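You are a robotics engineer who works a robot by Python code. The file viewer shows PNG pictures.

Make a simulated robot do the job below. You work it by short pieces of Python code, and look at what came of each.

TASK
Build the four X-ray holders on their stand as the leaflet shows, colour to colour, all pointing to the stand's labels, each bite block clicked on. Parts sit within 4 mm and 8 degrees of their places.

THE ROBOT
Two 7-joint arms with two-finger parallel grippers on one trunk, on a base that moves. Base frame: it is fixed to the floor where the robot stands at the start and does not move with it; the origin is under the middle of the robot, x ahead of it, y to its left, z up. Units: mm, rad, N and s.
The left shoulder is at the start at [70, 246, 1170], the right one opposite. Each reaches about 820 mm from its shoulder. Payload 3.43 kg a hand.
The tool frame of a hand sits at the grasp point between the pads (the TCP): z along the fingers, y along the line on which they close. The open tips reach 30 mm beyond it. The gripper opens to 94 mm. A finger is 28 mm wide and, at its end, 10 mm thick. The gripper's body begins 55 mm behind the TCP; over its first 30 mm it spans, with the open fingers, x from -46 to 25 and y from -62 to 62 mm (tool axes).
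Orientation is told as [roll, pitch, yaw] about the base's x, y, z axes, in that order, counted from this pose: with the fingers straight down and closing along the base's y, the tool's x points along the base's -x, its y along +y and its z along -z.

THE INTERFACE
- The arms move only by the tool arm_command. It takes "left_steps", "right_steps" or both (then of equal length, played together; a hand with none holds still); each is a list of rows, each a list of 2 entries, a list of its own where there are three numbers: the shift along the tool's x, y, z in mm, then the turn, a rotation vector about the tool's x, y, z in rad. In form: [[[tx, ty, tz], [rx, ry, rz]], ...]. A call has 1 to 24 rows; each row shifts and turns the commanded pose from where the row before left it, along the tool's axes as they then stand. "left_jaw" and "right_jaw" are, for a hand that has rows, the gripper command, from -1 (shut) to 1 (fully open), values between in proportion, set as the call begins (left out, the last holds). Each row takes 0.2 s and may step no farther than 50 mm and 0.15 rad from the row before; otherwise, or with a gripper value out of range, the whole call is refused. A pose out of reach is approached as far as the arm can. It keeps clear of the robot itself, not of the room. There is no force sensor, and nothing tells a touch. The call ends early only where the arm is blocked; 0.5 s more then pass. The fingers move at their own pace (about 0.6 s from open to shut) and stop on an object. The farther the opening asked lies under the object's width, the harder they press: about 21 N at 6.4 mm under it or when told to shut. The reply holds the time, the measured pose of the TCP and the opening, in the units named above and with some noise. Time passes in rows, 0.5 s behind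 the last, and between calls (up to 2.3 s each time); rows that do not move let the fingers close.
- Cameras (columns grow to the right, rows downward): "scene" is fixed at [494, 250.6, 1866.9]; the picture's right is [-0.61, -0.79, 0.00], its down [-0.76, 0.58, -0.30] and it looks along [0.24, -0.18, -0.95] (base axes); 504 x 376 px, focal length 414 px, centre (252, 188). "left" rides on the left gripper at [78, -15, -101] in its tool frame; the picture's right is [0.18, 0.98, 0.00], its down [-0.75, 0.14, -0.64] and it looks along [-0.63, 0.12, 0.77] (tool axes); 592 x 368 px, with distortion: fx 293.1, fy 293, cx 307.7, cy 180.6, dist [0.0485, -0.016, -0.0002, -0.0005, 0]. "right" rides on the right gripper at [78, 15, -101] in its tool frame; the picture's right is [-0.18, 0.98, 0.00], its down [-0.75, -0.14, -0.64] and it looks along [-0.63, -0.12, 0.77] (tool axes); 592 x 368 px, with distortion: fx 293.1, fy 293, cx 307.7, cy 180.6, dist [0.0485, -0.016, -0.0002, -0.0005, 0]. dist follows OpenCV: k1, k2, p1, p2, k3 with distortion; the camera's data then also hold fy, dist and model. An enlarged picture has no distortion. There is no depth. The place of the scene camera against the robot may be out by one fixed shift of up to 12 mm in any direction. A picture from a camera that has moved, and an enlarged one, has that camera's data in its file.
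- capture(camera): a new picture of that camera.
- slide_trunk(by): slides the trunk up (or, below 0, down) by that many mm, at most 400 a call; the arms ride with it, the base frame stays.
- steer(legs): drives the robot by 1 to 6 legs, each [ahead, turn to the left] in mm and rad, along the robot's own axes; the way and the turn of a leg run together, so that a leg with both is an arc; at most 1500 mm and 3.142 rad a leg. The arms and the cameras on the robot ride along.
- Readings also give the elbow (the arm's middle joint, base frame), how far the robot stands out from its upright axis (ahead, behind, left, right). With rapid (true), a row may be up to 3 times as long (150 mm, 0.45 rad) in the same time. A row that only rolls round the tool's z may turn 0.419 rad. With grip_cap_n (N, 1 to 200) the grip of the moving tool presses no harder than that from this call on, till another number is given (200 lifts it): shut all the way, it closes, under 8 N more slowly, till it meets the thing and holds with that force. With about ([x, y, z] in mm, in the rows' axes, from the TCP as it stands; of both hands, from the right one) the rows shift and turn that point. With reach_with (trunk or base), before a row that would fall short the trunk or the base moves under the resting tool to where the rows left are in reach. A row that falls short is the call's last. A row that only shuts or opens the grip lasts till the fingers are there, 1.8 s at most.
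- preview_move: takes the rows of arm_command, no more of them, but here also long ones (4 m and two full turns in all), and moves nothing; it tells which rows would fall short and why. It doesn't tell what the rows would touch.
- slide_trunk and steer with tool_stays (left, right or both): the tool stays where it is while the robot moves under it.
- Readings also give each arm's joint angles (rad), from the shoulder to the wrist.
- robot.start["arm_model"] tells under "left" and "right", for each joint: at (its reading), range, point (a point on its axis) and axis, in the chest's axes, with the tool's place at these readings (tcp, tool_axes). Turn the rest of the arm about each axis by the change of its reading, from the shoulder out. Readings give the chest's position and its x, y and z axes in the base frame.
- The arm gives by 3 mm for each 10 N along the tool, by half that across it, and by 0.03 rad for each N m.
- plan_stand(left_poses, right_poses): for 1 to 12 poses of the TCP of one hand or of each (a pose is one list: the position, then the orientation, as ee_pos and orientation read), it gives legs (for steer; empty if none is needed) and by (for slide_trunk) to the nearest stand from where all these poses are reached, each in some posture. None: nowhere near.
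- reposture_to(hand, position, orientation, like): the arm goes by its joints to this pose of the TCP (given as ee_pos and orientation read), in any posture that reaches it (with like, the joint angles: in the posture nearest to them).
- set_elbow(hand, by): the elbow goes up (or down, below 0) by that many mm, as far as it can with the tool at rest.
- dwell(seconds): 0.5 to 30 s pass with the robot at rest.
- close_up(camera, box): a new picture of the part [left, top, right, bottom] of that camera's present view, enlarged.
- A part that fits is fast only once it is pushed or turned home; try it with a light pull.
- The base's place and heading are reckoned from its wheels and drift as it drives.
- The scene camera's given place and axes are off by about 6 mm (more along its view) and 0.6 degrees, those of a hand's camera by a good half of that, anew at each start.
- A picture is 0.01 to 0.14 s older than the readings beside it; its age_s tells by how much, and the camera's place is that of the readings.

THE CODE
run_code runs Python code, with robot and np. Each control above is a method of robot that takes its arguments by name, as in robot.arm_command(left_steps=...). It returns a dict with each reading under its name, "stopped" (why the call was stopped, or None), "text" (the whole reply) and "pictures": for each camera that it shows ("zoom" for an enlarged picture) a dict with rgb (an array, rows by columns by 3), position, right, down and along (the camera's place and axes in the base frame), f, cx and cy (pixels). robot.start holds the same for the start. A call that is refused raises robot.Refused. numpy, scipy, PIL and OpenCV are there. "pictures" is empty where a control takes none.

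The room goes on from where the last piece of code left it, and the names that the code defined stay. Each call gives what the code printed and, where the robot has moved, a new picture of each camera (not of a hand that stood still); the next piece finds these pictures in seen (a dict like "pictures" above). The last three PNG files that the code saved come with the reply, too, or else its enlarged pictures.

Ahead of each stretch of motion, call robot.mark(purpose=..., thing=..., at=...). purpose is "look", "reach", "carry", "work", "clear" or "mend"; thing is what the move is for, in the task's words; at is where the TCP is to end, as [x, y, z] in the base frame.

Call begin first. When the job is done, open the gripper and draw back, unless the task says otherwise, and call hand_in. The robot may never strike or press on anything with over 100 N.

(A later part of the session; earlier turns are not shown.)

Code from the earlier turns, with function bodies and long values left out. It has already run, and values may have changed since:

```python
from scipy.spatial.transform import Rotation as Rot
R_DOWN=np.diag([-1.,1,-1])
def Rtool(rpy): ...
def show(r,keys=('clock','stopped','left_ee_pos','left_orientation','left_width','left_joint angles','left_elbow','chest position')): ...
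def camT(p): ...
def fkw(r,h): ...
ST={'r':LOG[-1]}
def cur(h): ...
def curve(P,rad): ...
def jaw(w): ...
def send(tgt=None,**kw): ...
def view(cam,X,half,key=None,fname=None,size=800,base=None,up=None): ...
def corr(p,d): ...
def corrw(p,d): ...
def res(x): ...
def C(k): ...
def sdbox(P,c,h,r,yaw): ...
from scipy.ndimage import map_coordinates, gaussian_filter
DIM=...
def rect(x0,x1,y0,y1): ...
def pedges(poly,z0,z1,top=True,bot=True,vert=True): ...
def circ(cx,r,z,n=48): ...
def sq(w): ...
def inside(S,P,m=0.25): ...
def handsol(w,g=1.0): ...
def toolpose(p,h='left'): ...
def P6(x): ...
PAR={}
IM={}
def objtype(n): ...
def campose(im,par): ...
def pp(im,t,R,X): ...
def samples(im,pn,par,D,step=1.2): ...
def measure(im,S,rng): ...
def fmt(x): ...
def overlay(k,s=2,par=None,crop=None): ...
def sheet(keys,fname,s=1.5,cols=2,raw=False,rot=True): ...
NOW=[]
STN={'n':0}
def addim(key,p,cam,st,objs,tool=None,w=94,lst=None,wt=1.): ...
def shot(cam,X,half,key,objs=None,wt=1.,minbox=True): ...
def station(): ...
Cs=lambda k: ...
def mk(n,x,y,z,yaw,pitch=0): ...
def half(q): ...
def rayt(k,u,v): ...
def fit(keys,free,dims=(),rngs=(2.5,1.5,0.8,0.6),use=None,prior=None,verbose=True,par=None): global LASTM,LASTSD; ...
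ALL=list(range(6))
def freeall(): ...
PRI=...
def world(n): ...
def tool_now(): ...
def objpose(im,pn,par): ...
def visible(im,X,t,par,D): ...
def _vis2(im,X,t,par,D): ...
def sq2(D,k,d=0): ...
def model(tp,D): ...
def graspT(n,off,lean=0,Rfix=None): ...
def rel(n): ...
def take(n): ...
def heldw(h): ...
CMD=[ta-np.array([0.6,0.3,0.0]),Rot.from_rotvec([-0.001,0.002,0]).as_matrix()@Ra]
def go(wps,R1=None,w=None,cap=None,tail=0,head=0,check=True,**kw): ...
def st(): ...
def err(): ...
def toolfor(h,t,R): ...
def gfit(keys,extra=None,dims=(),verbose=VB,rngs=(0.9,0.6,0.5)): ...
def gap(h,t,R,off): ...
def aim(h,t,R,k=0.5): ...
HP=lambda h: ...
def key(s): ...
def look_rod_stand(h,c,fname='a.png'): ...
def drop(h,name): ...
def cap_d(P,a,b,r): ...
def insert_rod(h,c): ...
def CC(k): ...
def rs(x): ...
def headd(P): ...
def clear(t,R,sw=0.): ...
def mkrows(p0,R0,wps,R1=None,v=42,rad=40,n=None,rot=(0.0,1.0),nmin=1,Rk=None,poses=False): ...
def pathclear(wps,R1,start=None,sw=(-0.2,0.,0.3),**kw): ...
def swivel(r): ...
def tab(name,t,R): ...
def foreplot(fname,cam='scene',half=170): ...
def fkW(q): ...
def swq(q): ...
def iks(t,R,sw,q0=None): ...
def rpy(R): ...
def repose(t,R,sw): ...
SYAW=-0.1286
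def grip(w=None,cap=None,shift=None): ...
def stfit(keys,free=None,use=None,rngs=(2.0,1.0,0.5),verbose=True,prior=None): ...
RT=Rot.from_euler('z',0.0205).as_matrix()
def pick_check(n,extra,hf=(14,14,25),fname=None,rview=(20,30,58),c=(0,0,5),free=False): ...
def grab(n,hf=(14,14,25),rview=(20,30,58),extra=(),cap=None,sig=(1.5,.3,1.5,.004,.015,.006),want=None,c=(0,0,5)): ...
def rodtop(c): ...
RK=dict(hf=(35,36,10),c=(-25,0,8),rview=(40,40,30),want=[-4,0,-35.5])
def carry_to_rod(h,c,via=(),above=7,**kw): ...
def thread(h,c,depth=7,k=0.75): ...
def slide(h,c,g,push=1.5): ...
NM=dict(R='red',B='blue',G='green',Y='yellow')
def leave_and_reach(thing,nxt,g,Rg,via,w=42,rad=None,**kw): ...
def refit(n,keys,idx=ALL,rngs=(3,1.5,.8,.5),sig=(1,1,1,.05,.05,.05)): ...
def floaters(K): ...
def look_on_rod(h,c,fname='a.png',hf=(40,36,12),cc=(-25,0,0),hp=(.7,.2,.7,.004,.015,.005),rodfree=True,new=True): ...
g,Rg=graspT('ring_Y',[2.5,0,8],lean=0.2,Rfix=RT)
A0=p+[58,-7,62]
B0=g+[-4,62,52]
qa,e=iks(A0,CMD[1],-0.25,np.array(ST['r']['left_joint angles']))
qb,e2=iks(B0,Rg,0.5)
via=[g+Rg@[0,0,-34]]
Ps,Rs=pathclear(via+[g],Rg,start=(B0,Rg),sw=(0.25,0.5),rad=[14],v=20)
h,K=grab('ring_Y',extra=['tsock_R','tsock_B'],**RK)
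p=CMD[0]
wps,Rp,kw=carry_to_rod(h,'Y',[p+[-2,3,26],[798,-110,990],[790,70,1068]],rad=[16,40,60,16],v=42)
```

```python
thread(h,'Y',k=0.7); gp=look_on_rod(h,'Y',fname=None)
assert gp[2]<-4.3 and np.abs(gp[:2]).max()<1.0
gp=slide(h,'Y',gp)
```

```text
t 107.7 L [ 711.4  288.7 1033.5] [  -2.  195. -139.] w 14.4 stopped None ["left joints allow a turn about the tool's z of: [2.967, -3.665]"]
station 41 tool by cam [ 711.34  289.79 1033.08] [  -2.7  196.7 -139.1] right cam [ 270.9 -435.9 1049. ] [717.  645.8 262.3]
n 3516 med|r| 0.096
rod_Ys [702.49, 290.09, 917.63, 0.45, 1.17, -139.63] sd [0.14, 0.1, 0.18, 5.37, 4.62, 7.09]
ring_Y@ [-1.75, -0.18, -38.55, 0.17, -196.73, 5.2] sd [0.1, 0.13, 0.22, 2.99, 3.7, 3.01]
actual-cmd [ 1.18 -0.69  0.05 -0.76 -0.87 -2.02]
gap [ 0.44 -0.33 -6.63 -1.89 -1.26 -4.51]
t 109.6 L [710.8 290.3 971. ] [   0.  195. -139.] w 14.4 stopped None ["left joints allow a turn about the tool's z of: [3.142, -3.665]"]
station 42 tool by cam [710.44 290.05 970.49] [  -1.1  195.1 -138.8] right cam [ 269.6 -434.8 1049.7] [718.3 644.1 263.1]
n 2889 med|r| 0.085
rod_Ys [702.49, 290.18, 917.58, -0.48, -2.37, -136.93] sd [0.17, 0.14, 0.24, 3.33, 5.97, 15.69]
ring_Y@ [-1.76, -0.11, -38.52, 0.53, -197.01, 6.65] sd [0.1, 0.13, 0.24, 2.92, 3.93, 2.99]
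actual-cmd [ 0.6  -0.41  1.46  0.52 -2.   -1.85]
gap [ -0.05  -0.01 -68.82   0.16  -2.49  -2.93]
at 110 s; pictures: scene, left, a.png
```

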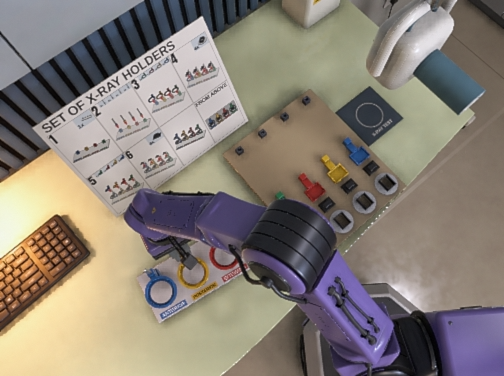

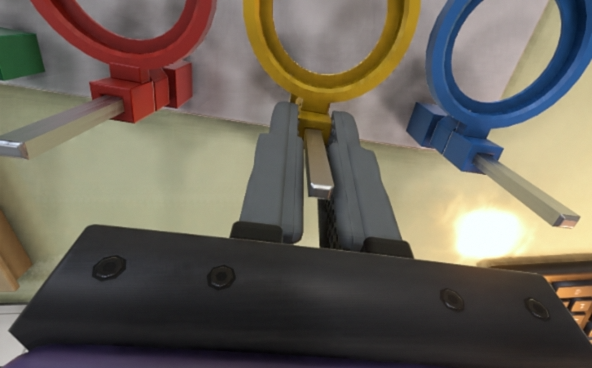

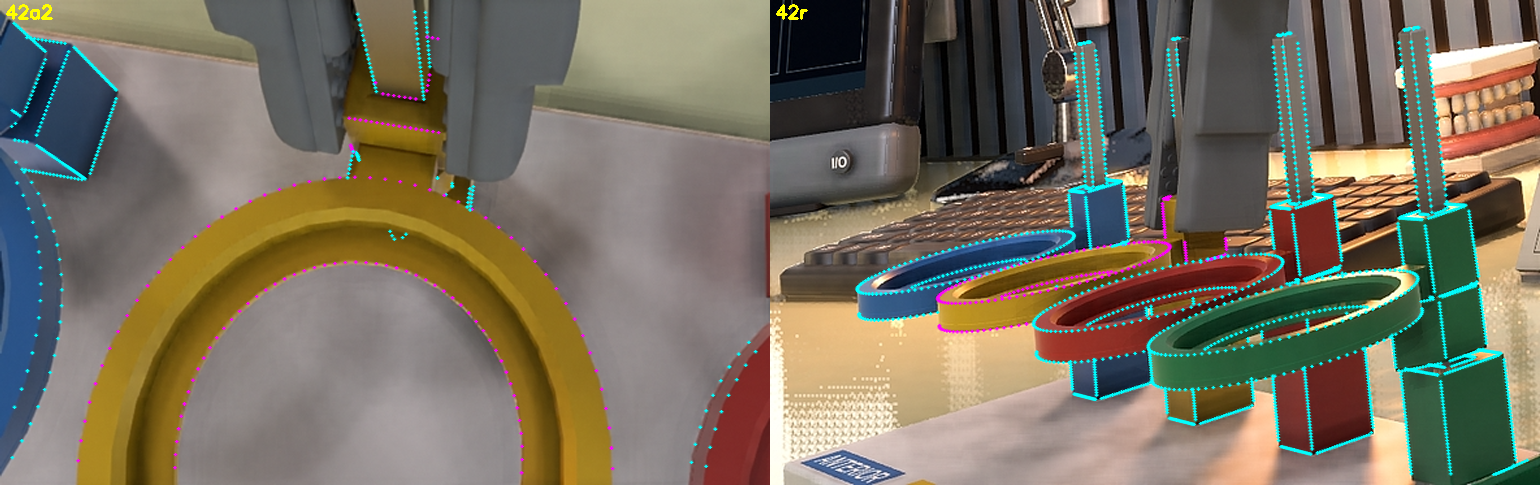

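```python
drop(h,'ring_Ys'); PAR['ring_Ys'][3:5]=[0,-0.03]
RT2=Rot.from_euler('z',0.0195).as_matrix()
for n in NOW:
    if objtype(n) in('coll','sens','block'): print(n,fmt(PAR[n]))
g,Rg=graspT('coll_1',[0,0,10],lean=0.24,Rfix=RT2); p=CMD[0].copy()
via=[p+[4,-0.5,92],[610,130,1050],g+[4,3,50],g+[0,0,20]]; kw=dict(rad=[22,60,24,8],rot=(0.2,0.85),v=36)
rows=mkrows(CMD[0],CMD[1],via+[g],Rg,**kw); print(len(rows),robot.preview_move(left_steps=rows)['text'])
pathclear(via+[g],Rg,**kw); 
for sw in(-.3,0,.3,.6): print(iks(g,Rg,sw,np.array(ST['r']['left_joint angles'])))
```

```text
placed ring_Ys [ 702.24  290.24  933.58    0.16   -2.49 -131.53]
block_G [681.44  25.29 902.     0.     0.    24.72]
block_R [683.05 -49.57 902.     0.     0.    25.15]
block_Y [ 684.72 -124.49  902.      0.      0.     22.99]
block_B [ 686.35 -199.26  902.      0.      0.     24.6 ]
sens_1 [592.83  22.99 902.     0.     0.    27.3 ]
sens_2 [594.43 -51.93 902.     0.     0.    24.71]
sens_3 [ 596.02 -126.87  902.      0.      0.     27.06]
sens_4 [ 597.62 -201.8   902.      0.      0.     26.54]
coll_1 [539.88  21.76 902.     0.     0.    28.5 ]
coll_2 [541.53 -53.23 902.     0.     0.    27.25]
coll_3 [ 543.13 -128.17  902.      0.      0.     26.12]
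coll_4 [ 544.78 -203.15  902.      0.      0.     24.7 ]
17 every row is in reach
17 rows {'body': 218, 'cam': 278, 'wrist': 213, 'fore': 214, 'reach': 446}
(array([ 2.7 , -0.22, -0.24,  2.39,  0.87, -0.81,  0.09]), np.float64(4.229663661576054e-13))
(array([ 2.76,  0.07, -0.16,  2.39,  0.36, -0.68,  0.45]), np.float64(2.884086159932599e-13))
(array([ 2.8 ,  0.36, -0.1 ,  2.39, -0.17, -0.71,  0.92]), np.float64(2.8194790595184867e-13))
(array([ 2.82,  0.65, -0.05,  2.39, -0.55, -0.87,  1.31]), np.float64(4.891373201064794e-13))
at 110 s; pictures: scene
```

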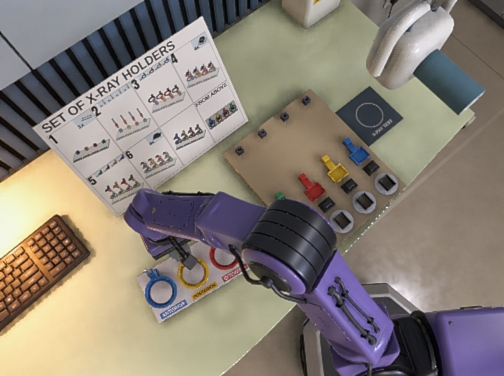

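```python
RT2=Rot.from_euler('z',0.022).as_matrix()
g,Rg=graspT('coll_1',[0,0,10],lean=0.24,Rfix=RT2)
leave_and_reach('yellow aiming ring','collimator for the blue holder',g,Rg,via,w=48,**kw)
print(swivel(ST['r']))
st()
K=[shot('left',world('coll_1')[0]+[0,0,6],[30,30,10],key('a')),shot('left',world('sens_1')[0]+[0,0,6],[16,20,10],key('b')),shot('left',world('coll_2')[0]+[0,0,6],[30,30,10],key('c')),shot('left',world('sens_2')[0]+[0,0,6],[16,20,10],key('d')),shot('left',world('block_R')[0]+[-30,0,6],[36,22,10],key('e'))]
K=[k for k in K if k]; stfit(K,verbose=False); err(); print(fmt(rel('coll_1'))); sheet(K[:4],'a.png',s=1.2)
```

```text
t 110.1 L [710.2 290.3 969.3] [   0.  195. -139.] w 48.3 stopped None ["left joints allow a turn about the tool's z of: [3.142, -3.665]"]
t 114.1 L [545.6  21.6 939.8] [  1. 239.  21.] w 48.3 stopped None ["left joints allow a turn about the tool's z of: [4.887, -0.698]"]
(-0.23, array([ 431.,   25., 1419.]))
station 43 tool by cam [544.74  21.81 938.8 ] [  2.5 241.3  22.1] right cam [ 271.2 -435.3 1049.9] [718.  644.5 262.6]
actual-cmd [-1.87 -0.96 -0.69  1.78  0.93  0.82]
[   4.09    0.85  -38.59   -3.19 -240.87    5.84]
at 114 s; pictures: scene, left, a.png
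```

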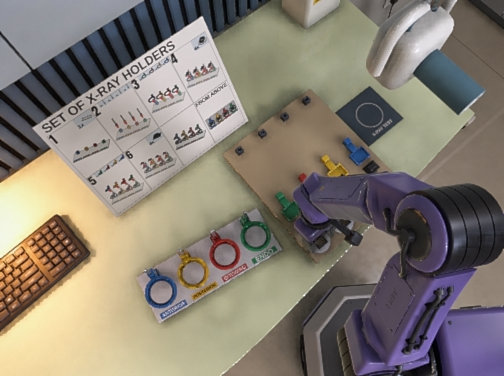

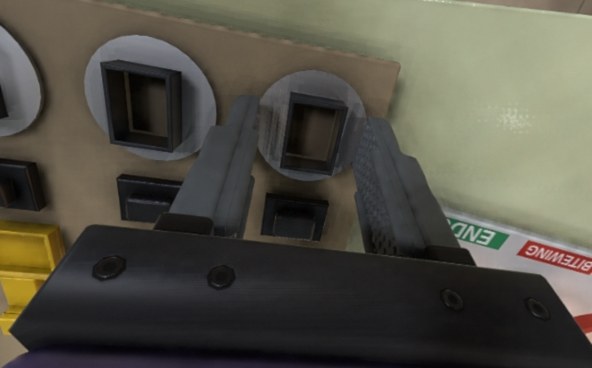

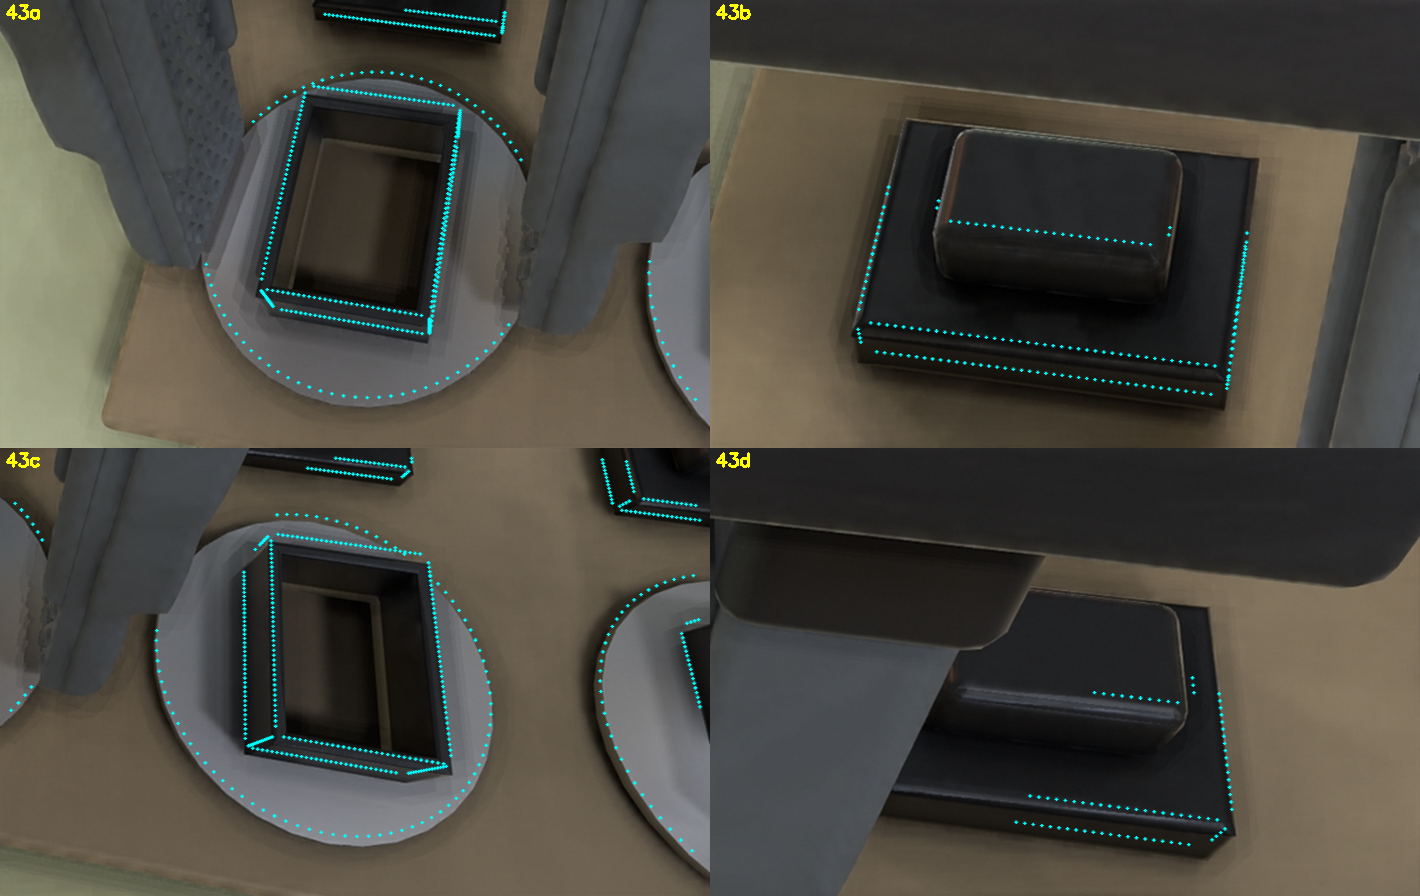

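```python
def prep(im):
    if 'g' not in im: im['g']=np.stack([gaussian_filter(np.sqrt(im['pic']['rgb'][...,c].astype(np.float32)+8)*16,0.9) for c in range(3)])
def coarse(keys,pn,grids,use=None,sig=None):
    import itertools
    SS=[]
    for k in keys:
        if not k: continue
        im=IM[k]; prep(im)
        for o in im['objs']:
            if use is not None and o not in use: continue
            S=samples(im,o,PAR,DIM,1.5)
            if S is not None:
                E=model(objtype(o),DIM)[0]; SS.append((im,o,S,E[S['ei'],0]*(1-S['tt'][:,None])+E[S['ei'],1]*S['tt'][:,None]))
    x0=PAR[pn].copy(); best=None; ax=list(grids)
    for d in itertools.product(*[grids[a] for a in ax]):
        pa=dict(PAR); x=x0.copy(); x[ax]+=d; pa[pn]=x; sc=0
        for im,o,S,X in SS:
            oo,R=objpose(im,o,pa); t,Rc=campose(im,pa); uv=pp(im,t,Rc,X@R.T+oo)[0]-0.5; dd=S['n']*np.maximum(0.35/S['mm'],1)[:,None]
            a,b=uv+dd,uv-dd
            G=np.sqrt(sum((map_coordinates(im['g'][c],[a[:,1],a[:,0]],order=1,mode='nearest')-map_coordinates(im['g'][c],[b[:,1],b[:,0]],order=1,mode='nearest'))**2 for c in range(3)))
            sc+=np.minimum(G,40).sum()
        if best is None or sc>best[0]: best=(sc,x)
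    PAR[pn]=best[1]; return best[1]-x0
G7=np.arange(-2.4,2.5,0.6)
sn='st_L%d'%STN['n']; print(PAR[sn]); print(coarse(K,sn,{0:G7,1:G7,2:np.arange(-1.5,1.6,.75)}))
K43=K
DIM.update(fh=13.5,eh=5.2)
fr={n:[0,1,5] for n in NOW if objtype(n) in('coll','sens')}; fr[sn]=ALL
fit(K43+['s4','s5','s6'],fr,dims=['dr','kx','ky','kh','ex','ey','eh','fx','fy','fh'],prior=PRI,rngs=(1.0,0.7,0.5),verbose=['coll_1','coll_2','sens_1',sn])
err(); print(fmt(rel('coll_1'))); sheet(K[:4],'a.png',s=1.2)
```

```text
[ 0.37 -0.85  0.3  -0.   -0.    0.  ]
[1.2 0.  0.  0.  0.  0. ]
n 4876 med|r| 0.068
sens_1 [592.89, 22.81, 902.0, 0.0, 0.0, 24.57] sd [0.11, 0.13, 0.0, 0.0, 0.0, 6.07]
coll_1 [539.88, 21.84, 902.0, 0.0, 0.0, 29.4] sd [0.08, 0.1, 0.0, 0.0, 0.0, 5.54]
coll_2 [541.48, -53.22, 902.0, 0.0, 0.0, 25.4] sd [0.07, 0.07, 0.0, 0.0, 0.0, 4.72]
st_L43 [1.77, -0.8, 0.24, -0.38, -0.66, 0.49] sd [0.18, 0.18, 0.18, 1.0, 1.1, 0.81]
{'dr': 28.48, 'kx': 16.98, 'ky': 12.82, 'kh': 16.2, 'ex': 12.9, 'ey': 17.78, 'eh': 5.49, 'fx': 6.5, 'fy': 10.89, 'fh': 13.85}
actual-cmd [-0.42 -0.93 -0.73  2.04  0.67 -0.04]
[   2.67    0.92  -38.9    -3.88 -240.6     7.66]
at 114 s; pictures: a.png
```

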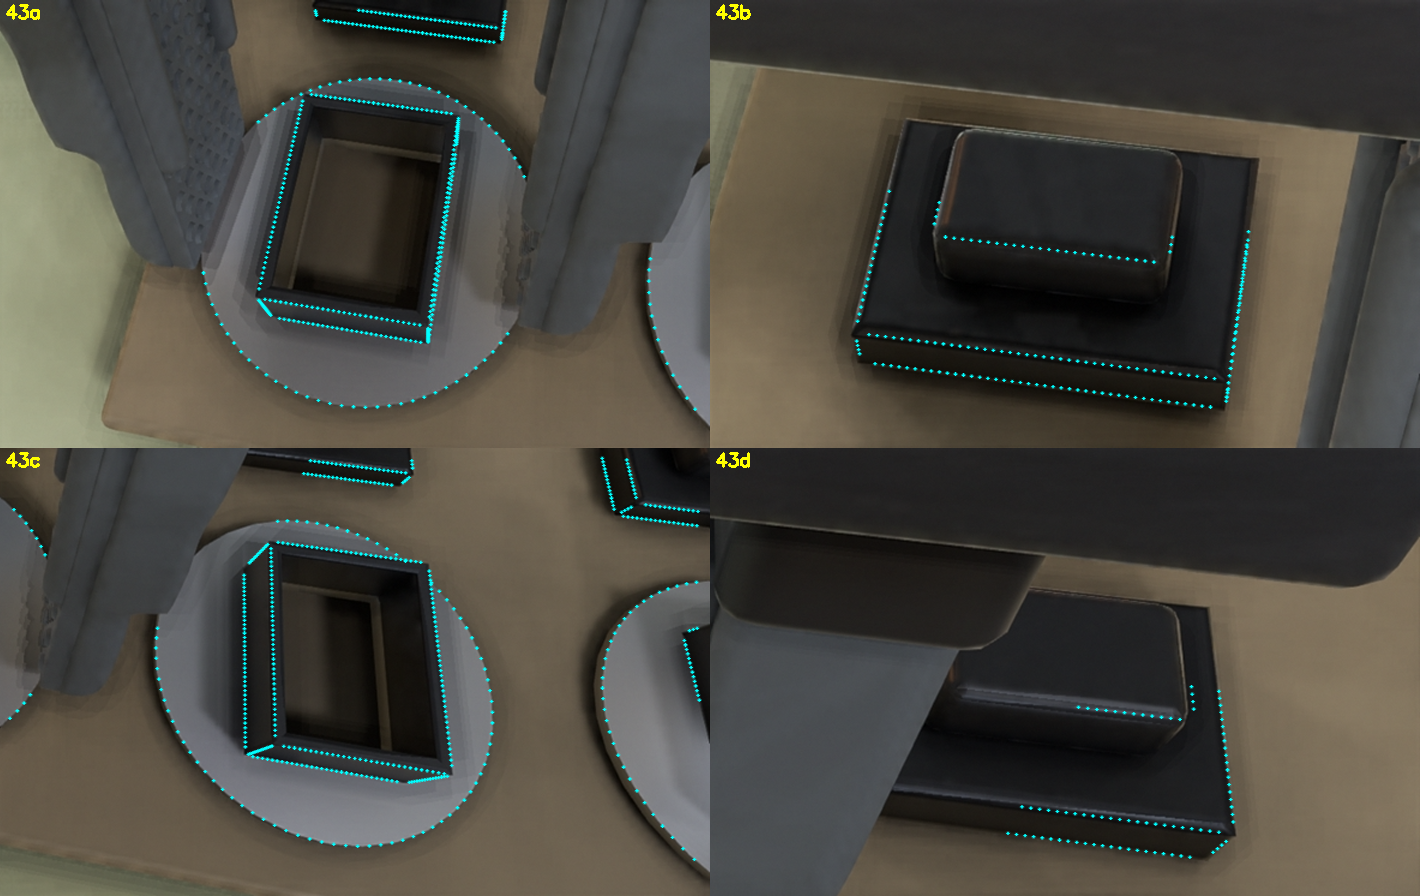

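```python
_stfit2=stfit
def stfit(keys,free=None,use=None,rngs=(1.4,0.8,0.5),verbose=True,prior=None):
    kl=[k for k in keys if k and IM[k]['cam']=='left']; sn='st_L%d'%STN['n']
    if kl and sn not in PAR:
        PAR[sn]=np.zeros(6); PRI[sn]=(np.zeros(6),[.8,.8,.7,.0012,.0012,.0012])
        stat=[o for o in IM[kl[0]]['objs'] if not o.endswith('@')]
        coarse(kl,sn,{0:np.arange(-2.4,2.5,.8),1:np.arange(-2.4,2.5,.8),2:[-1.,0,1.]},use=stat)
    _stfit2(keys,free,use,rngs,verbose,prior)
def seat(c,kind):
    if kind=='coll': t,R=world('ring_%ss'%c); t=t+R@[-DIM['rx'],0,DIM['rlz']]
    else: t,R=world('block_%ss'%c); t=t+R@[-DIM['tx'],0,DIM['tz']]
    return t,R
def seatR(c,kind):
    t,R=seat(c,kind)
    if kind=='coll': e=Rot.from_matrix(R).as_euler('xyz'); R=Rot.from_euler('xyz',[0,e[1],SYAW]).as_matrix()
    return t,R
def look_seat(h,c,kind,fname='a.png',hp=(.7,.2,.7,.004,.012,.005),new=True):
    if new: st()
    o=[n for n in 'BYRG' if n!=c]; o.sort(key=lambda n:abs('BYRG'.index(n)-'BYRG'.index(c)))
    p=heldw(h)[0]; s0=seat(c,kind)[0]; r0=world('rod_%ss'%c)[0]
    K=[shot('left',(p+s0)/2+[0,0,3],[38,38,12] if kind=='coll' else [24,26,12],key('a')),shot('left',r0+[-8,0,25 if kind=='coll' else 75],[16,16,30],key('a3'))]
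    K+=[shot('left',world('rod_%ss'%n)[0]+[0,0,5],[14,14,38],key('b'+n)) for n in o[:2]]+[shot('left',seat(o[0],kind)[0],[36,36,10],key('c'))]
    K+=[shot('right',np.r_[p[:2]+[15,0],(p[2]+30+890)/2],[45,30,(p[2]+30-890)/2+3],key('r'),wt=.6)]
    K=[k for k in K if k]; fr,pr=floaters(K); fr[h]=ALL; pr[h]=(PAR[h].copy(),hp)
    stfit(K,fr,prior=pr,verbose=[h,('ring_%ss' if kind=='coll' else 'block_%ss')%c]); err(); g=gap(h,*seatR(c,kind),[0,0,0])
    if fname: sheet([K[0],key('r')],fname,s=1.3)
    return g
def carry_seat(h,c,kind,above,lift=62,via=(),**kw):
    PAR[h][3]=0; t,R=seatR(c,kind); tp,Rp=toolfor(h,t+[0,0,above],R); p=CMD[0]
    wps=[p+[0,0,lift]]+list(via)+[tp+[0,0,26],tp]; kw=dict(dict(rad=[32]+[40]*len(via)+[20],rot=(0.1,0.85),v=40),**kw)
    pathclear(wps,Rp,sw=(-0.5,0),**kw); return go(wps,Rp,**kw)
robot.mark(purpose='carry',thing='collimator for the blue holder',at=(seat('B','coll')[0]+[7,0,39]).tolist())
CK=dict(hf=(30,30,10),c=(0,0,6),rview=None,sig=(1.2,.3,.8,.004,.01,.006))
h,K=grab('coll_1',extra=['coll_2','sens_1'],**CK)
assert 23<ST['r']['left_width']<27
carry_seat(h,'B','coll',12,lift=70)
look_seat(h,'B','coll'); print(swivel(ST['r']))
```

```text
t 115.0 L [546.1  21.8 939.6] [  6. 243.  23.] w 24.9 stopped None ["left joints allow a turn about the tool's z of: [4.887, -0.698]"]
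station 44 tool by cam [546.32  22.56 938.54] [  5.2 239.4  25.3] right cam [ 270.9 -435.4 1049.9] [718.  644.5 262.8]
n 446 med|r| 0.048
coll_1@ [2.75, -0.12, -38.97, 0.23, -244.23, 1.86] sd [0.18, 0.11, 0.32, 3.91, 6.12, 5.14]
actual-cmd [-0.05 -1.28 -0.91  4.84 -0.74  1.64]
15 rows {'body': 215, 'cam': 277, 'wrist': 214, 'fore': 214, 'reach': 444}
t 118.4 L [670.8 375.8 985.5] [  -2.  213. -128.] w 24.9 stopped None ["left joints allow a turn about the tool's z of: [2.793, -3.84]"]
station 45 tool by cam [669.56 376.26 984.44] [  -1.4  211.7 -126.9] right cam [ 271.2 -435.4 1049.9] [718.1 644.4 262.7]
n 3115 med|r| 0.094
ring_Bs [712.71, 370.06, 933.89, 14.95, -32.97, -134.31] sd [0.14, 0.15, 0.2, 4.75, 3.5, 3.55]
coll_1@ [2.66, -0.19, -38.71, -0.42, -243.92, 2.2] sd [0.12, 0.09, 0.18, 3.75, 4.82, 4.29]
actual-cmd [-1.63  0.06  1.19 -1.43 -0.3   4.55]
gap [-1.21 -0.23 13.59 -1.57  0.41  4.92]
(-0.22, array([ 520.,  197., 1385.]))
at 118 s; pictures: scene, left, a.png
```

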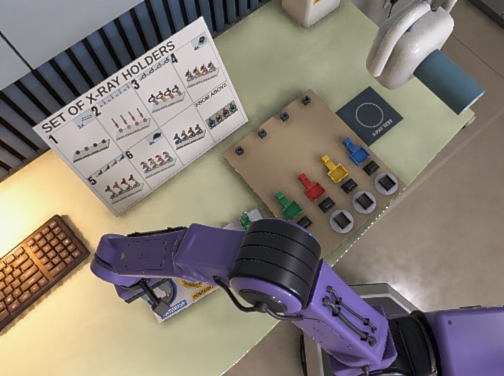

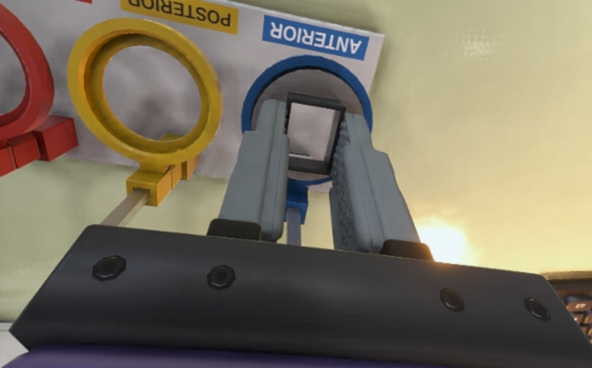

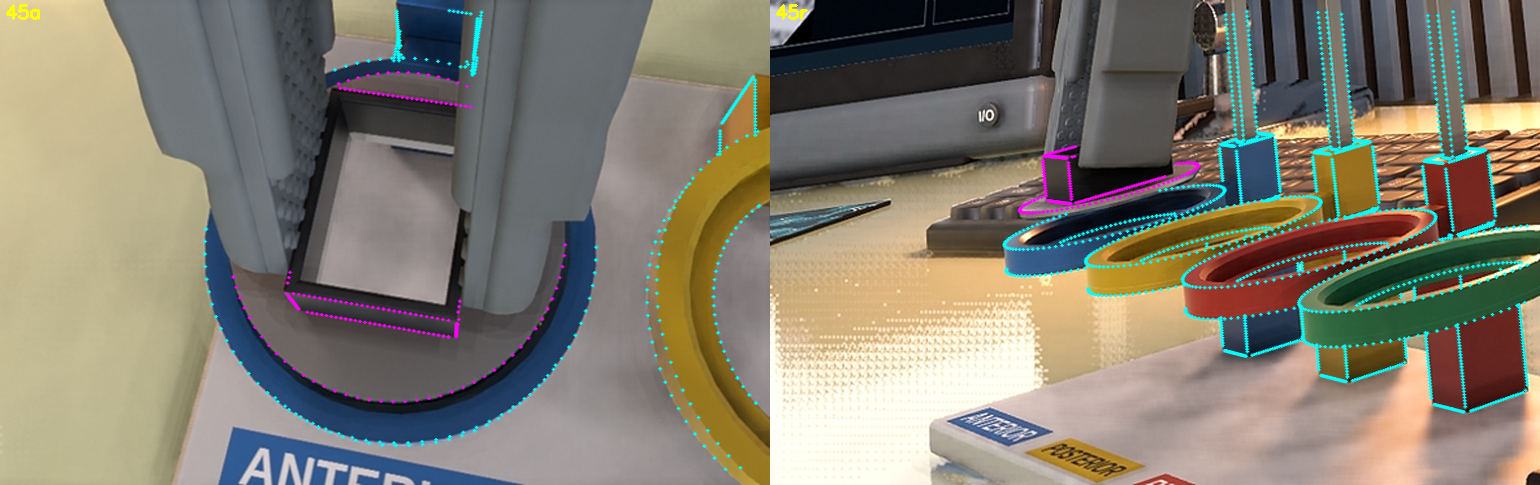

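```python
def lower_seat(h,c,kind,dz=0.0,k=0.7,first=7):
    PAR[h][3]=0; t,R=seatR(c,kind); a,Ra=aim(h,t+R@[0,0,first],R,k); b,_=aim(h,t+R@[0,0,dz],R,k)
    go([a,b],Ra,n=4,rad=2,rot=(0,0.4))
    return look_seat(h,c,kind)
gp=lower_seat(h,'B','coll')
```

```text
t 119.5 L [672.1 377.1 973.7] [   0.  211. -134.] w 24.9 stopped None ["left joints allow a turn about the tool's z of: [2.793, -3.84]"]
station 46 tool by cam [671.76 375.69 973.17] [   0.4  209.8 -134.3] right cam [ 270.8 -436.1 1048.9] [717.4 644.8 263.7]
n 2903 med|r| 0.09
ring_Bs [713.0, 370.32, 934.02, 2.56, -30.82, -127.04] sd [0.14, 0.17, 0.2, 6.61, 3.64, 3.8]
coll_1@ [2.6, -0.17, -38.66, 0.3, -241.88, 2.76] sd [0.12, 0.09, 0.18, 3.82, 4.85, 4.26]
actual-cmd [-0.3  -0.25  2.    0.18 -1.68  0.09]
gap [ 0.65 -0.07  0.97  1.7  -1.42 -2.58]
at 119 s; pictures: scene, left, a.png
```

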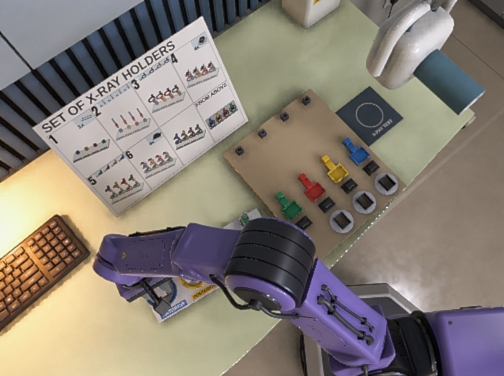

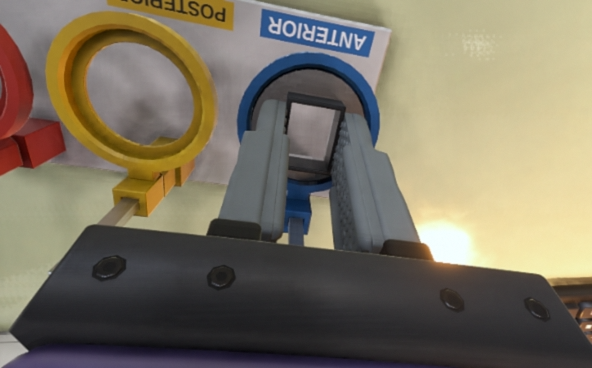

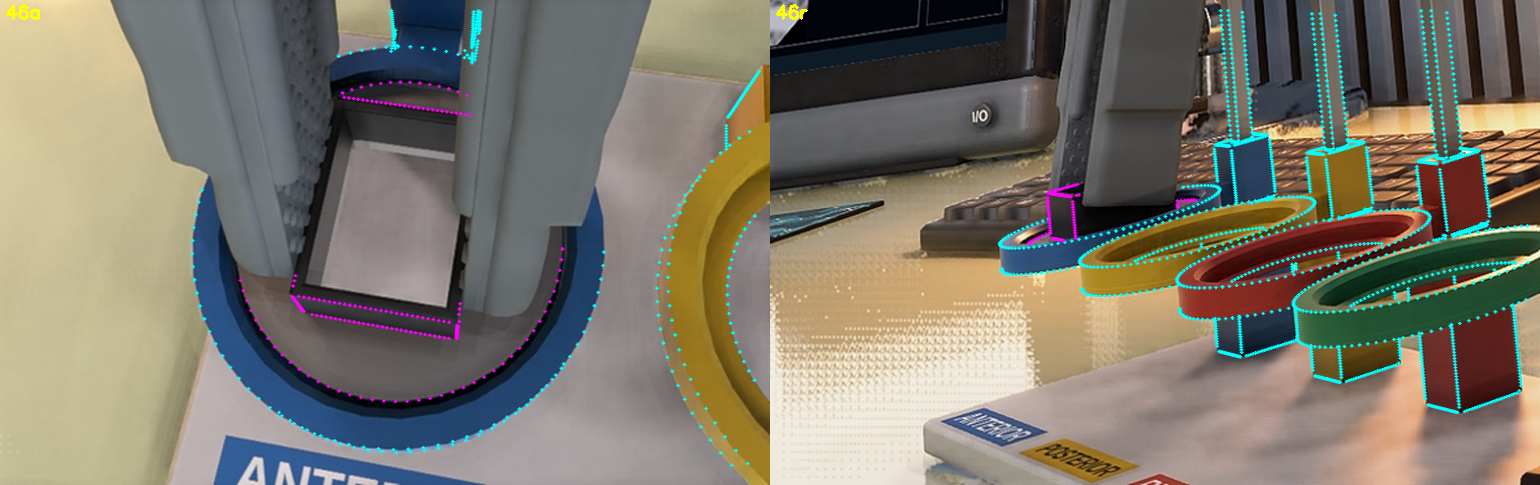

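```python
def set_seat(h,c,kind):
    n='%s_%ss'%(kind,c); drop(h,n); t,R=seat(c,kind); PAR[n][2]=t[2]; PAR[n][3:5]=Rot.from_matrix(R).as_euler('xyz')[:2]; return n
def fetch_coll(prev,n,c,lean,extra,mid=None):
    g,Rg=graspT(n,[0,0,10],lean=lean,Rfix=RT2); p=CMD[0].copy()
    via=[p+[-3,0,48]]+([] if mid is None else [mid])+[g+[3,6,52],g+[0,0,22]]; kw=dict(rad=[26]+([] if mid is None else [50])+[26,8],rot=(0.15,0.85),v=38)
    pathclear(via+[g],Rg,sw=(-0.5,0),**kw)
    leave_and_reach('collimator in the %s ring'%NM[prev],'collimator for the %s holder'%NM[c],g,Rg,via,w=38,**kw)
    d,K=pick_check(n,extra,hf=(30,30,10),c=(0,0,6),rview=None,free=True)
    want=(Rg@R_DOWN).T@(world(n)[0]-g); print('want',want,swivel(ST['r']))
    assert np.abs(d[:3]-want).max()<3.5
    robot.mark(purpose='carry',thing='collimator for the %s holder'%NM[c],at=(seat(c,'coll')[0]+[7,0,39]).tolist())
    h,K=grab(n,extra=extra,want=want,**CK)
    assert 23<ST['r']['left_width']<27
    return h
set_seat(h,'B','coll')
h=fetch_coll('B','coll_2','Y',0.18,['coll_3','sens_2','sens_1'],mid=np.array([595,130,1015]))
carry_seat(h,'Y','coll',12,lift=66,via=[[590,120,1012]])
look_seat(h,'Y','coll'); print(swivel(ST['r']))
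```

```text
placed coll_Bs [ 667.14  376.1   935.43    1.77  -32.24 -131.18]
19 rows {'body': 166, 'cam': 216, 'wrist': 154, 'fore': 155, 'reach': 445}
t 120.0 L [673.1 375.7 972.5] [   0.  209. -134.] w 38.3 stopped None ["left joints allow a turn about the tool's z of: [2.793, -3.84]"]
t 124.2 L [546.1 -54.4 940.9] [  4. 181.  22.] w 38.1 stopped None ["left joints allow a turn about the tool's z of: [5.061, -0.698]"]
station 47 tool by cam [546.67 -54.49 940.67] [  3.5 181.2  22.8] right cam [ 271.1 -434.5 1049.6] [718.6 644.1 261.9]
actual-cmd [-0.22 -0.61  0.62  3.24  1.52  1.13]
part in hand frame [   2.12    0.75  -40.42   -4.14 -181.43    4.81]
want [  1.72   0.27 -39.85] (-0.14, array([ 427.,   17., 1418.]))
t 124.8 L [545.9 -54.5 941.1] [  4. 181.  22.] w 25.1 stopped None ["left joints allow a turn about the tool's z of: [5.061, -0.698]"]
station 48 tool by cam [546.59 -54.63 940.79] [  4.1 181.   22.9] right cam [ 270.9 -434.5 1049.6] [718.5 644.3 262. ]
n 523 med|r| 0.067
coll_2@ [2.07, -0.11, -40.44, 0.11, -186.11, 1.65] sd [0.18, 0.11, 0.33, 3.89, 6.26, 5.15]
actual-cmd [ 0.01 -0.94  0.6   4.    1.1   0.65]
15 rows {'body': 160, 'cam': 213, 'wrist': 154, 'fore': 154, 'reach': 388}
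t 128.2 L [658.9 297.3 988. ] [   4.  152. -126.] w 25.1 stopped None ["left joints allow a turn about the tool's z of: [2.793, -3.84]"]
station 49 tool by cam [659.72 297.09 987.74] [   2.5  150.6 -126.5] right cam [ 271.1 -434.4 1049.6] [718.6 644.2 262. ]
n 3084 med|r| 0.097
ring_Ys [702.42, 290.13, 934.03, 5.38, -33.95, -135.71] sd [0.13, 0.15, 0.17, 4.28, 3.2, 3.49]
coll_2@ [1.98, -0.19, -40.17, 0.28, -186.86, 2.52] sd [0.13, 0.1, 0.19, 3.79, 5.02, 4.36]
actual-cmd [ 0.33  0.36  2.4   2.22 -0.77  3.76]
gap [ 0.53  0.37 14.63  2.86 -2.82  4.53]
(-0.27, array([ 501.,  140., 1408.]))
at 128 s; pictures: scene, left, a.png
```

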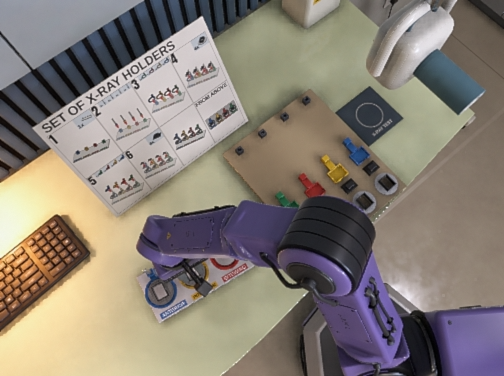

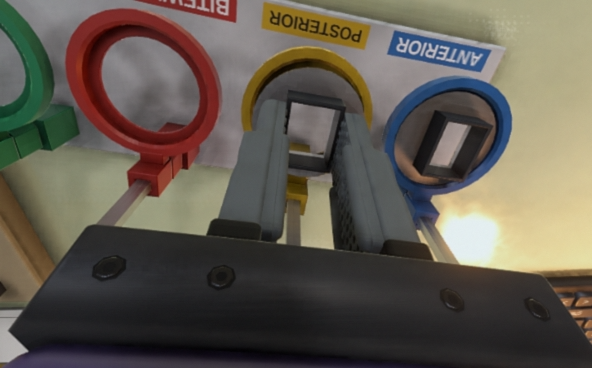

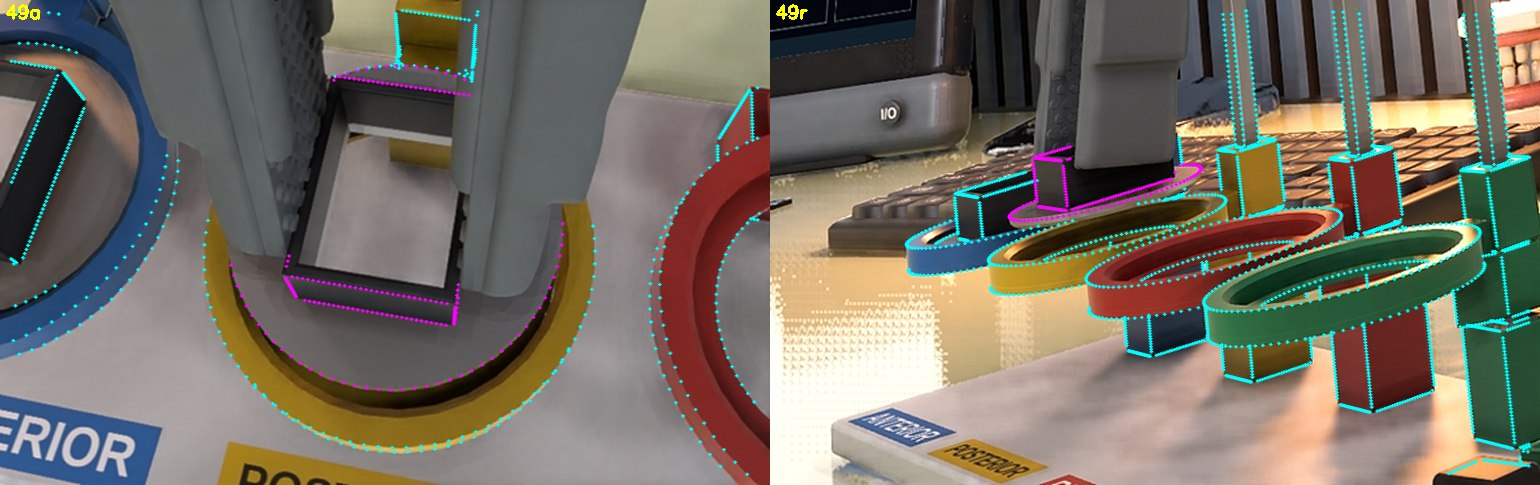

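```python
gp=lower_seat(h,'Y','coll',dz=-0.3,k=0.8)
assert -1<gp[2]<1.8 and np.abs(gp[:2]).max()<1.2
set_seat(h,'Y','coll')
h=fetch_coll('Y','coll_3','R',0.12,['coll_4','sens_3','sens_2'],mid=np.array([590,100,1015]))
carry_seat(h,'R','coll',12,lift=62,via=[[585,70,1012]])
look_seat(h,'R','coll',fname='b.png'); print(swivel(ST['r']))
```

```text
t 129.5 L [659.2 295.4 974.7] [   1.  147. -137.] w 25.1 stopped None ["left joints allow a turn about the tool's z of: [2.793, -3.84]"]
station 50 tool by cam [658.51 296.04 973.45] [  -1.1  147.9 -133.7] right cam [ 270.1 -435.1 1048.2] [717.9 644.6 262.9]
n 2824 med|r| 0.09
ring_Ys [702.31, 290.42, 933.87, -4.36, -41.66, -122.56] sd [0.13, 0.17, 0.18, 4.95, 3.41, 3.59]
coll_2@ [1.97, -0.23, -40.15, 0.07, -186.72, 3.22] sd [0.13, 0.11, 0.18, 3.82, 4.67, 4.3]
actual-cmd [-0.72 -0.37  2.78  1.74 -6.1   0.11]
gap [-0.47 -0.45  1.11  0.77  2.42 -2.24]
placed coll_Ys [ 655.25  295.77  934.87    0.86  -39.24 -130.84]
19 rows {'body': 117, 'cam': 150, 'wrist': 106, 'fore': 106, 'reach': 388}
t 130.2 L [658.2 296.4 973.3] [  -1.  147. -137.] w 37.7 stopped None ["left joints allow a turn about the tool's z of: [2.793, -3.84]"]
t 134.3 L [ 546.8 -127.3  936.9] [  0. 124.  25.] w 37.7 stopped None ["left joints allow a turn about the tool's z of: [5.236, -0.524]"]
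station 51 tool by cam [ 546.61 -127.69  937.15] [  1.4 123.7  23.9] right cam [ 270.8 -434.3 1048. ] [717.7 644.6 263.5]
actual-cmd [-0.06  0.47 -2.81  0.97  3.84  2.54]
part in hand frame [   1.08   -0.4   -37.13   -1.19 -123.81    1.04]
want [  1.22   0.1  -39.93] (-0.06, array([ 434.,    1., 1406.]))
t 135.0 L [ 544.8 -129.   939.9] [  0. 124.  25.] w 25.0 stopped None ["left joints allow a turn about the tool's z of: [5.236, -0.524]"]
station 52 tool by cam [ 546.   -127.68  940.72] [  1.9 122.7  24.7] right cam [ 270.7 -434.2 1048. ] [717.6 644.8 263.5]
n 551 med|r| 0.074
coll_3@ [1.45, -0.06, -38.45, 0.5, -130.6, 1.55] sd [0.2, 0.11, 0.33, 3.9, 6.01, 5.17]
actual-cmd [-0.89  0.55 -2.02  1.63  2.93  3.5 ]
15 rows {'body': 112, 'cam': 146, 'wrist': 106, 'fore': 106, 'reach': 358}
t 138.5 L [646.3 217.2 982.3] [  -1.   94. -129.] w 25.0 stopped None ["left joints allow a turn about the tool's z of: [2.967, -3.84]"]
station 53 tool by cam [646.32 216.83 982.5 ] [   0.6   94.6 -127.9] right cam [ 270.6 -434.  1048.1] [717.6 644.7 263.5]
n 3274 med|r| 0.093
ring_Rs [691.94, 209.68, 934.03, 11.38, -37.07, -135.88] sd [0.11, 0.15, 0.15, 4.59, 3.13, 3.31]
coll_3@ [1.1, -0.09, -37.93, 0.35, -127.11, 1.97] sd [0.11, 0.1, 0.14, 3.43, 4.25, 4.34]
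actual-cmd [-0.67  0.85 -1.16  0.77 -0.2   1.27]
gap [-0.4   0.85 11.44  1.24  3.85  1.65]
(-0.22, array([ 470.,  111., 1425.]))
at 139 s; pictures: scene, left, a.png, b.png
```

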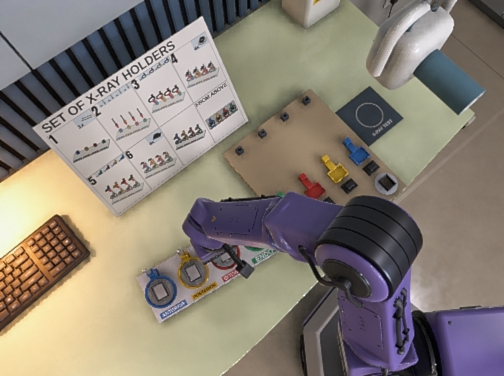

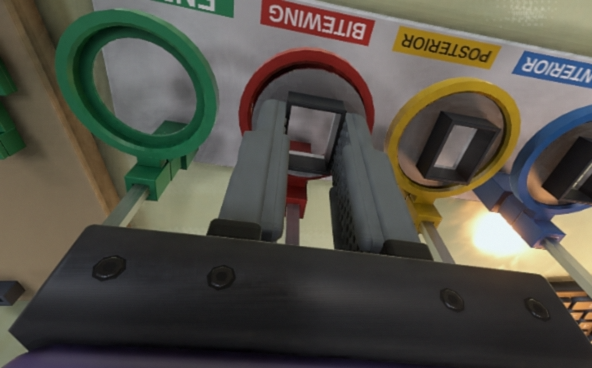

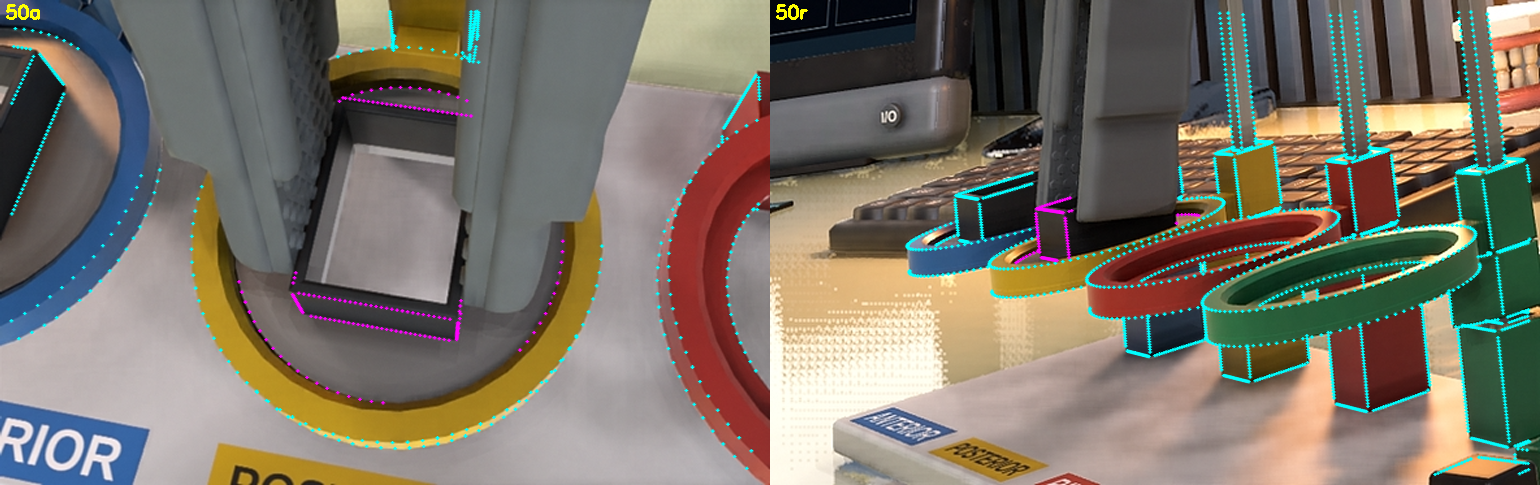

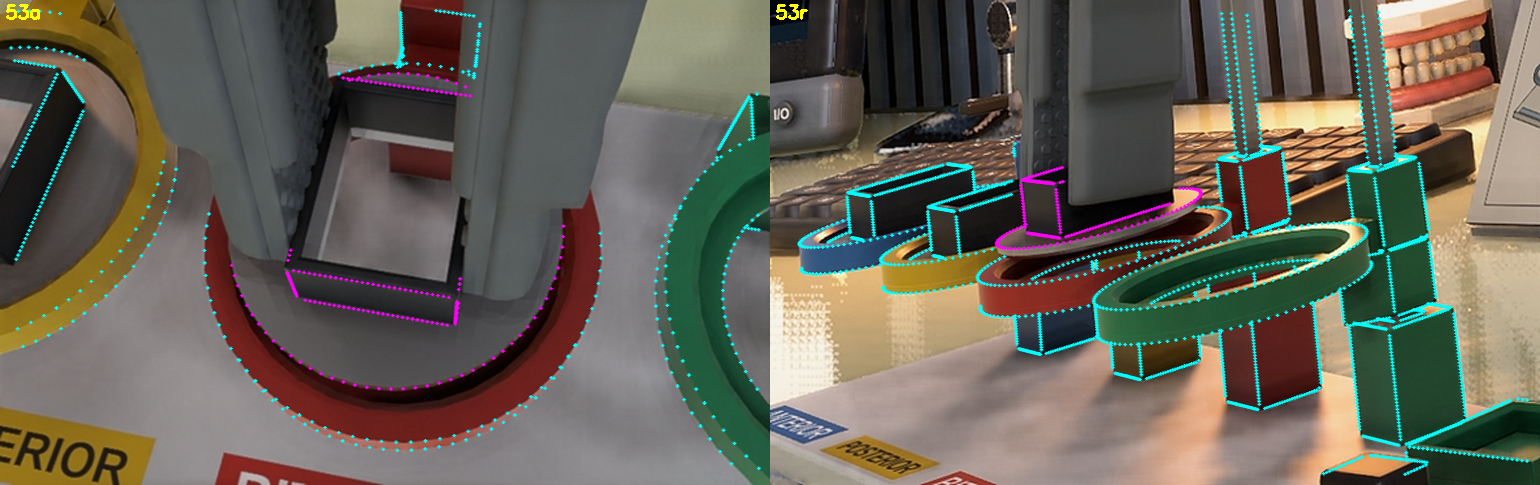

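```python
def relto(a,b):
    t,R=world(a); t2,R2=world(b); return np.r_[R2.T@(t-t2),Rot.from_matrix(R2.T@R).as_euler('xyz')]
K=[shot('left',world('coll_Ys')[0]+[0,0,5],[38,38,10],key('y')),shot('right',world('coll_Ys')[0]+[10,40,5],[45,60,25],key('yr'),wt=.6)]
pr={n:(PAR[n].copy(),[1.5,1.5,1.5,.015,.015,.03]) for n in('coll_Ys','coll_Bs','ring_Ys','ring_Bs')}
fit(K+[key('r')],{n:ALL for n in pr},prior=pr,rngs=(1.5,.9,.6,.5),verbose=False)
print(fmt(relto('coll_Ys','ring_Ys')),fmt(relto('coll_Bs','ring_Bs'))); sheet(K,'a.png',s=1.3)
```

```text
[-47.28  -0.37   2.77   6.64  -3.92  -6.1 ] [-46.02   0.59   2.59   8.94   3.61  -7.28]
at 139 s; pictures: a.png
```

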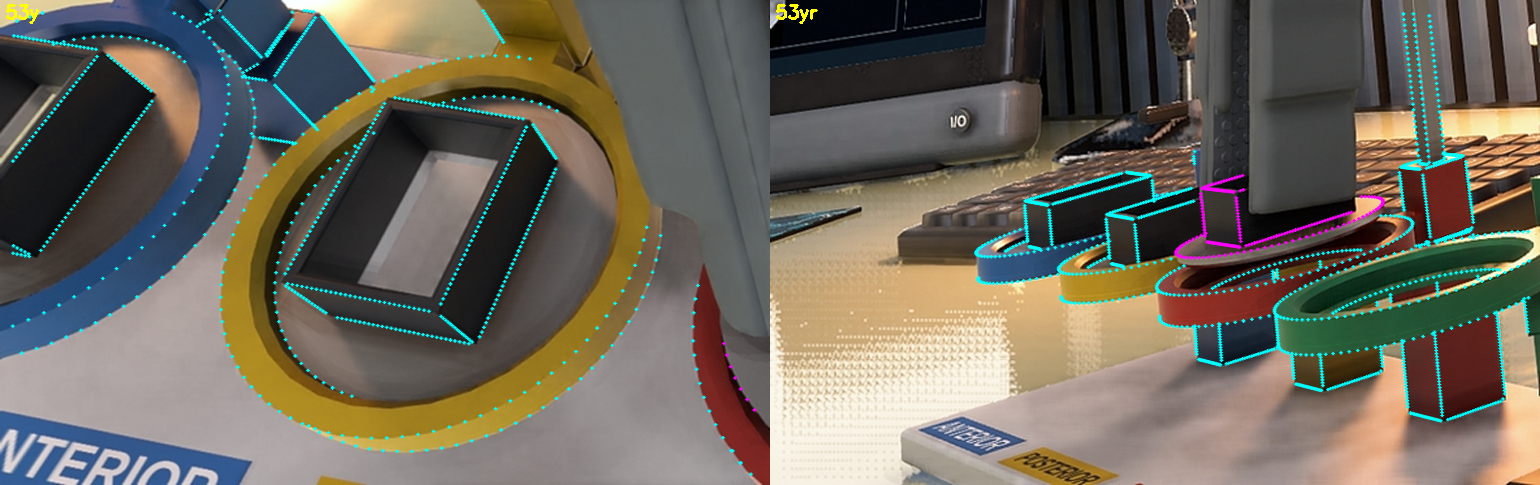

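```python
def seat(c,kind):
    if kind=='coll': t,R=world('ring_%ss'%c); t=t+R@[-DIM['rx'],0,2.7]
    else: t,R=world('block_%ss'%c); t=t+R@[-DIM['tx'],0,DIM['tz']]
    return t,R
gp=lower_seat(h,'R','coll',dz=-0.3,k=0.7)
assert -1<gp[2]<1.5 and np.abs(gp[:2]).max()<1.2
set_seat(h,'R','coll')
h=fetch_coll('R','coll_4','G',-0.04,['sens_4','sens_3','block_B'],mid=np.array([585,60,1012]))
carry_seat(h,'G','coll',11,lift=48,via=[[580,-40,1005]])
look_seat(h,'G','coll',fname='b.png'); print(swivel(ST['r']))
```

```text
t 139.6 L [648.6 214.9 972. ] [  -1.   94. -129.] w 25.0 stopped None ["left joints allow a turn about the tool's z of: [2.967, -3.84]"]
station 54 tool by cam [647.85 214.92 973.36] [   2.    95.5 -128.8] right cam [ 270.6 -434.2 1048. ] [717.5 644.7 263.6]
n 3169 med|r| 0.092
ring_Rs [691.92, 209.47, 933.95, 8.74, -36.88, -126.32] sd [0.11, 0.16, 0.15, 4.43, 3.06, 3.4]
coll_3@ [1.25, -0.07, -37.98, 0.31, -122.39, 2.35] sd [0.11, 0.1, 0.16, 3.67, 4.67, 4.39]
actual-cmd [-0.11 -0.71 -0.06  2.4   4.94  2.58]
gap [ 0.5  -0.53  0.45  1.62  9.82  2.03]
placed coll_Rs [ 645.83  214.77  935.39    1.54  -27.07 -126.56]
18 rows {'body': 59, 'cam': 102, 'wrist': 36, 'fore': 37, 'reach': 399}
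t 140.2 L [647.6 216.4 971.3] [  -4.   87. -131.] w 38.1 stopped None ["left joints allow a turn about the tool's z of: [2.967, -3.84]"]
NOT SENT: left hand would fall short: row 9, 10, 11, 12, 13, 14 (row 9: the arm would meet the robot's body; short by 5.0 mm and 0.0 rad; another posture of the arm reaches the last pose; with reach_with the robot looks for a place from which the rows are in reach)
Traceback (most recent call last):
  File "code78", line 9, in <module>
    h=fetch_coll('R','coll_4','G',-0.04,['sens_4','sens_3','block_B'],mid=np.array([585,60,1012]))
  File "code75", line 8, in fetch_coll
    leave_and_reach('collimator in the %s ring'%NM[prev],'collimator for the %s holder'%NM[c],g,Rg,via,w=38,**kw)
    ~~~~~~~~~~~~~~~^^^^^^^^^^^^^^^^^^^^^^^^^^^^^^^^^^^^^^^^^^^^^^^^^^^^^^^^^^^^^^^^^^^^^^^^^^^^^^^^^^^^^^^^^^^^^^
  File "code62", line 8, in leave_and_reach
    return go(list(via)+[g],Rg,rad=rad or 25,**kw)
  File "code37", line 9, in go
    if 'every row is in reach' not in pv: print('NOT SENT:',pv); raise RuntimeError('preview')
                                                                 ^^^^^^^^^^^^^^^^^^^^^^^^^^^^^
RuntimeError: preview
at 140 s; pictures: scene, left, a.png
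```

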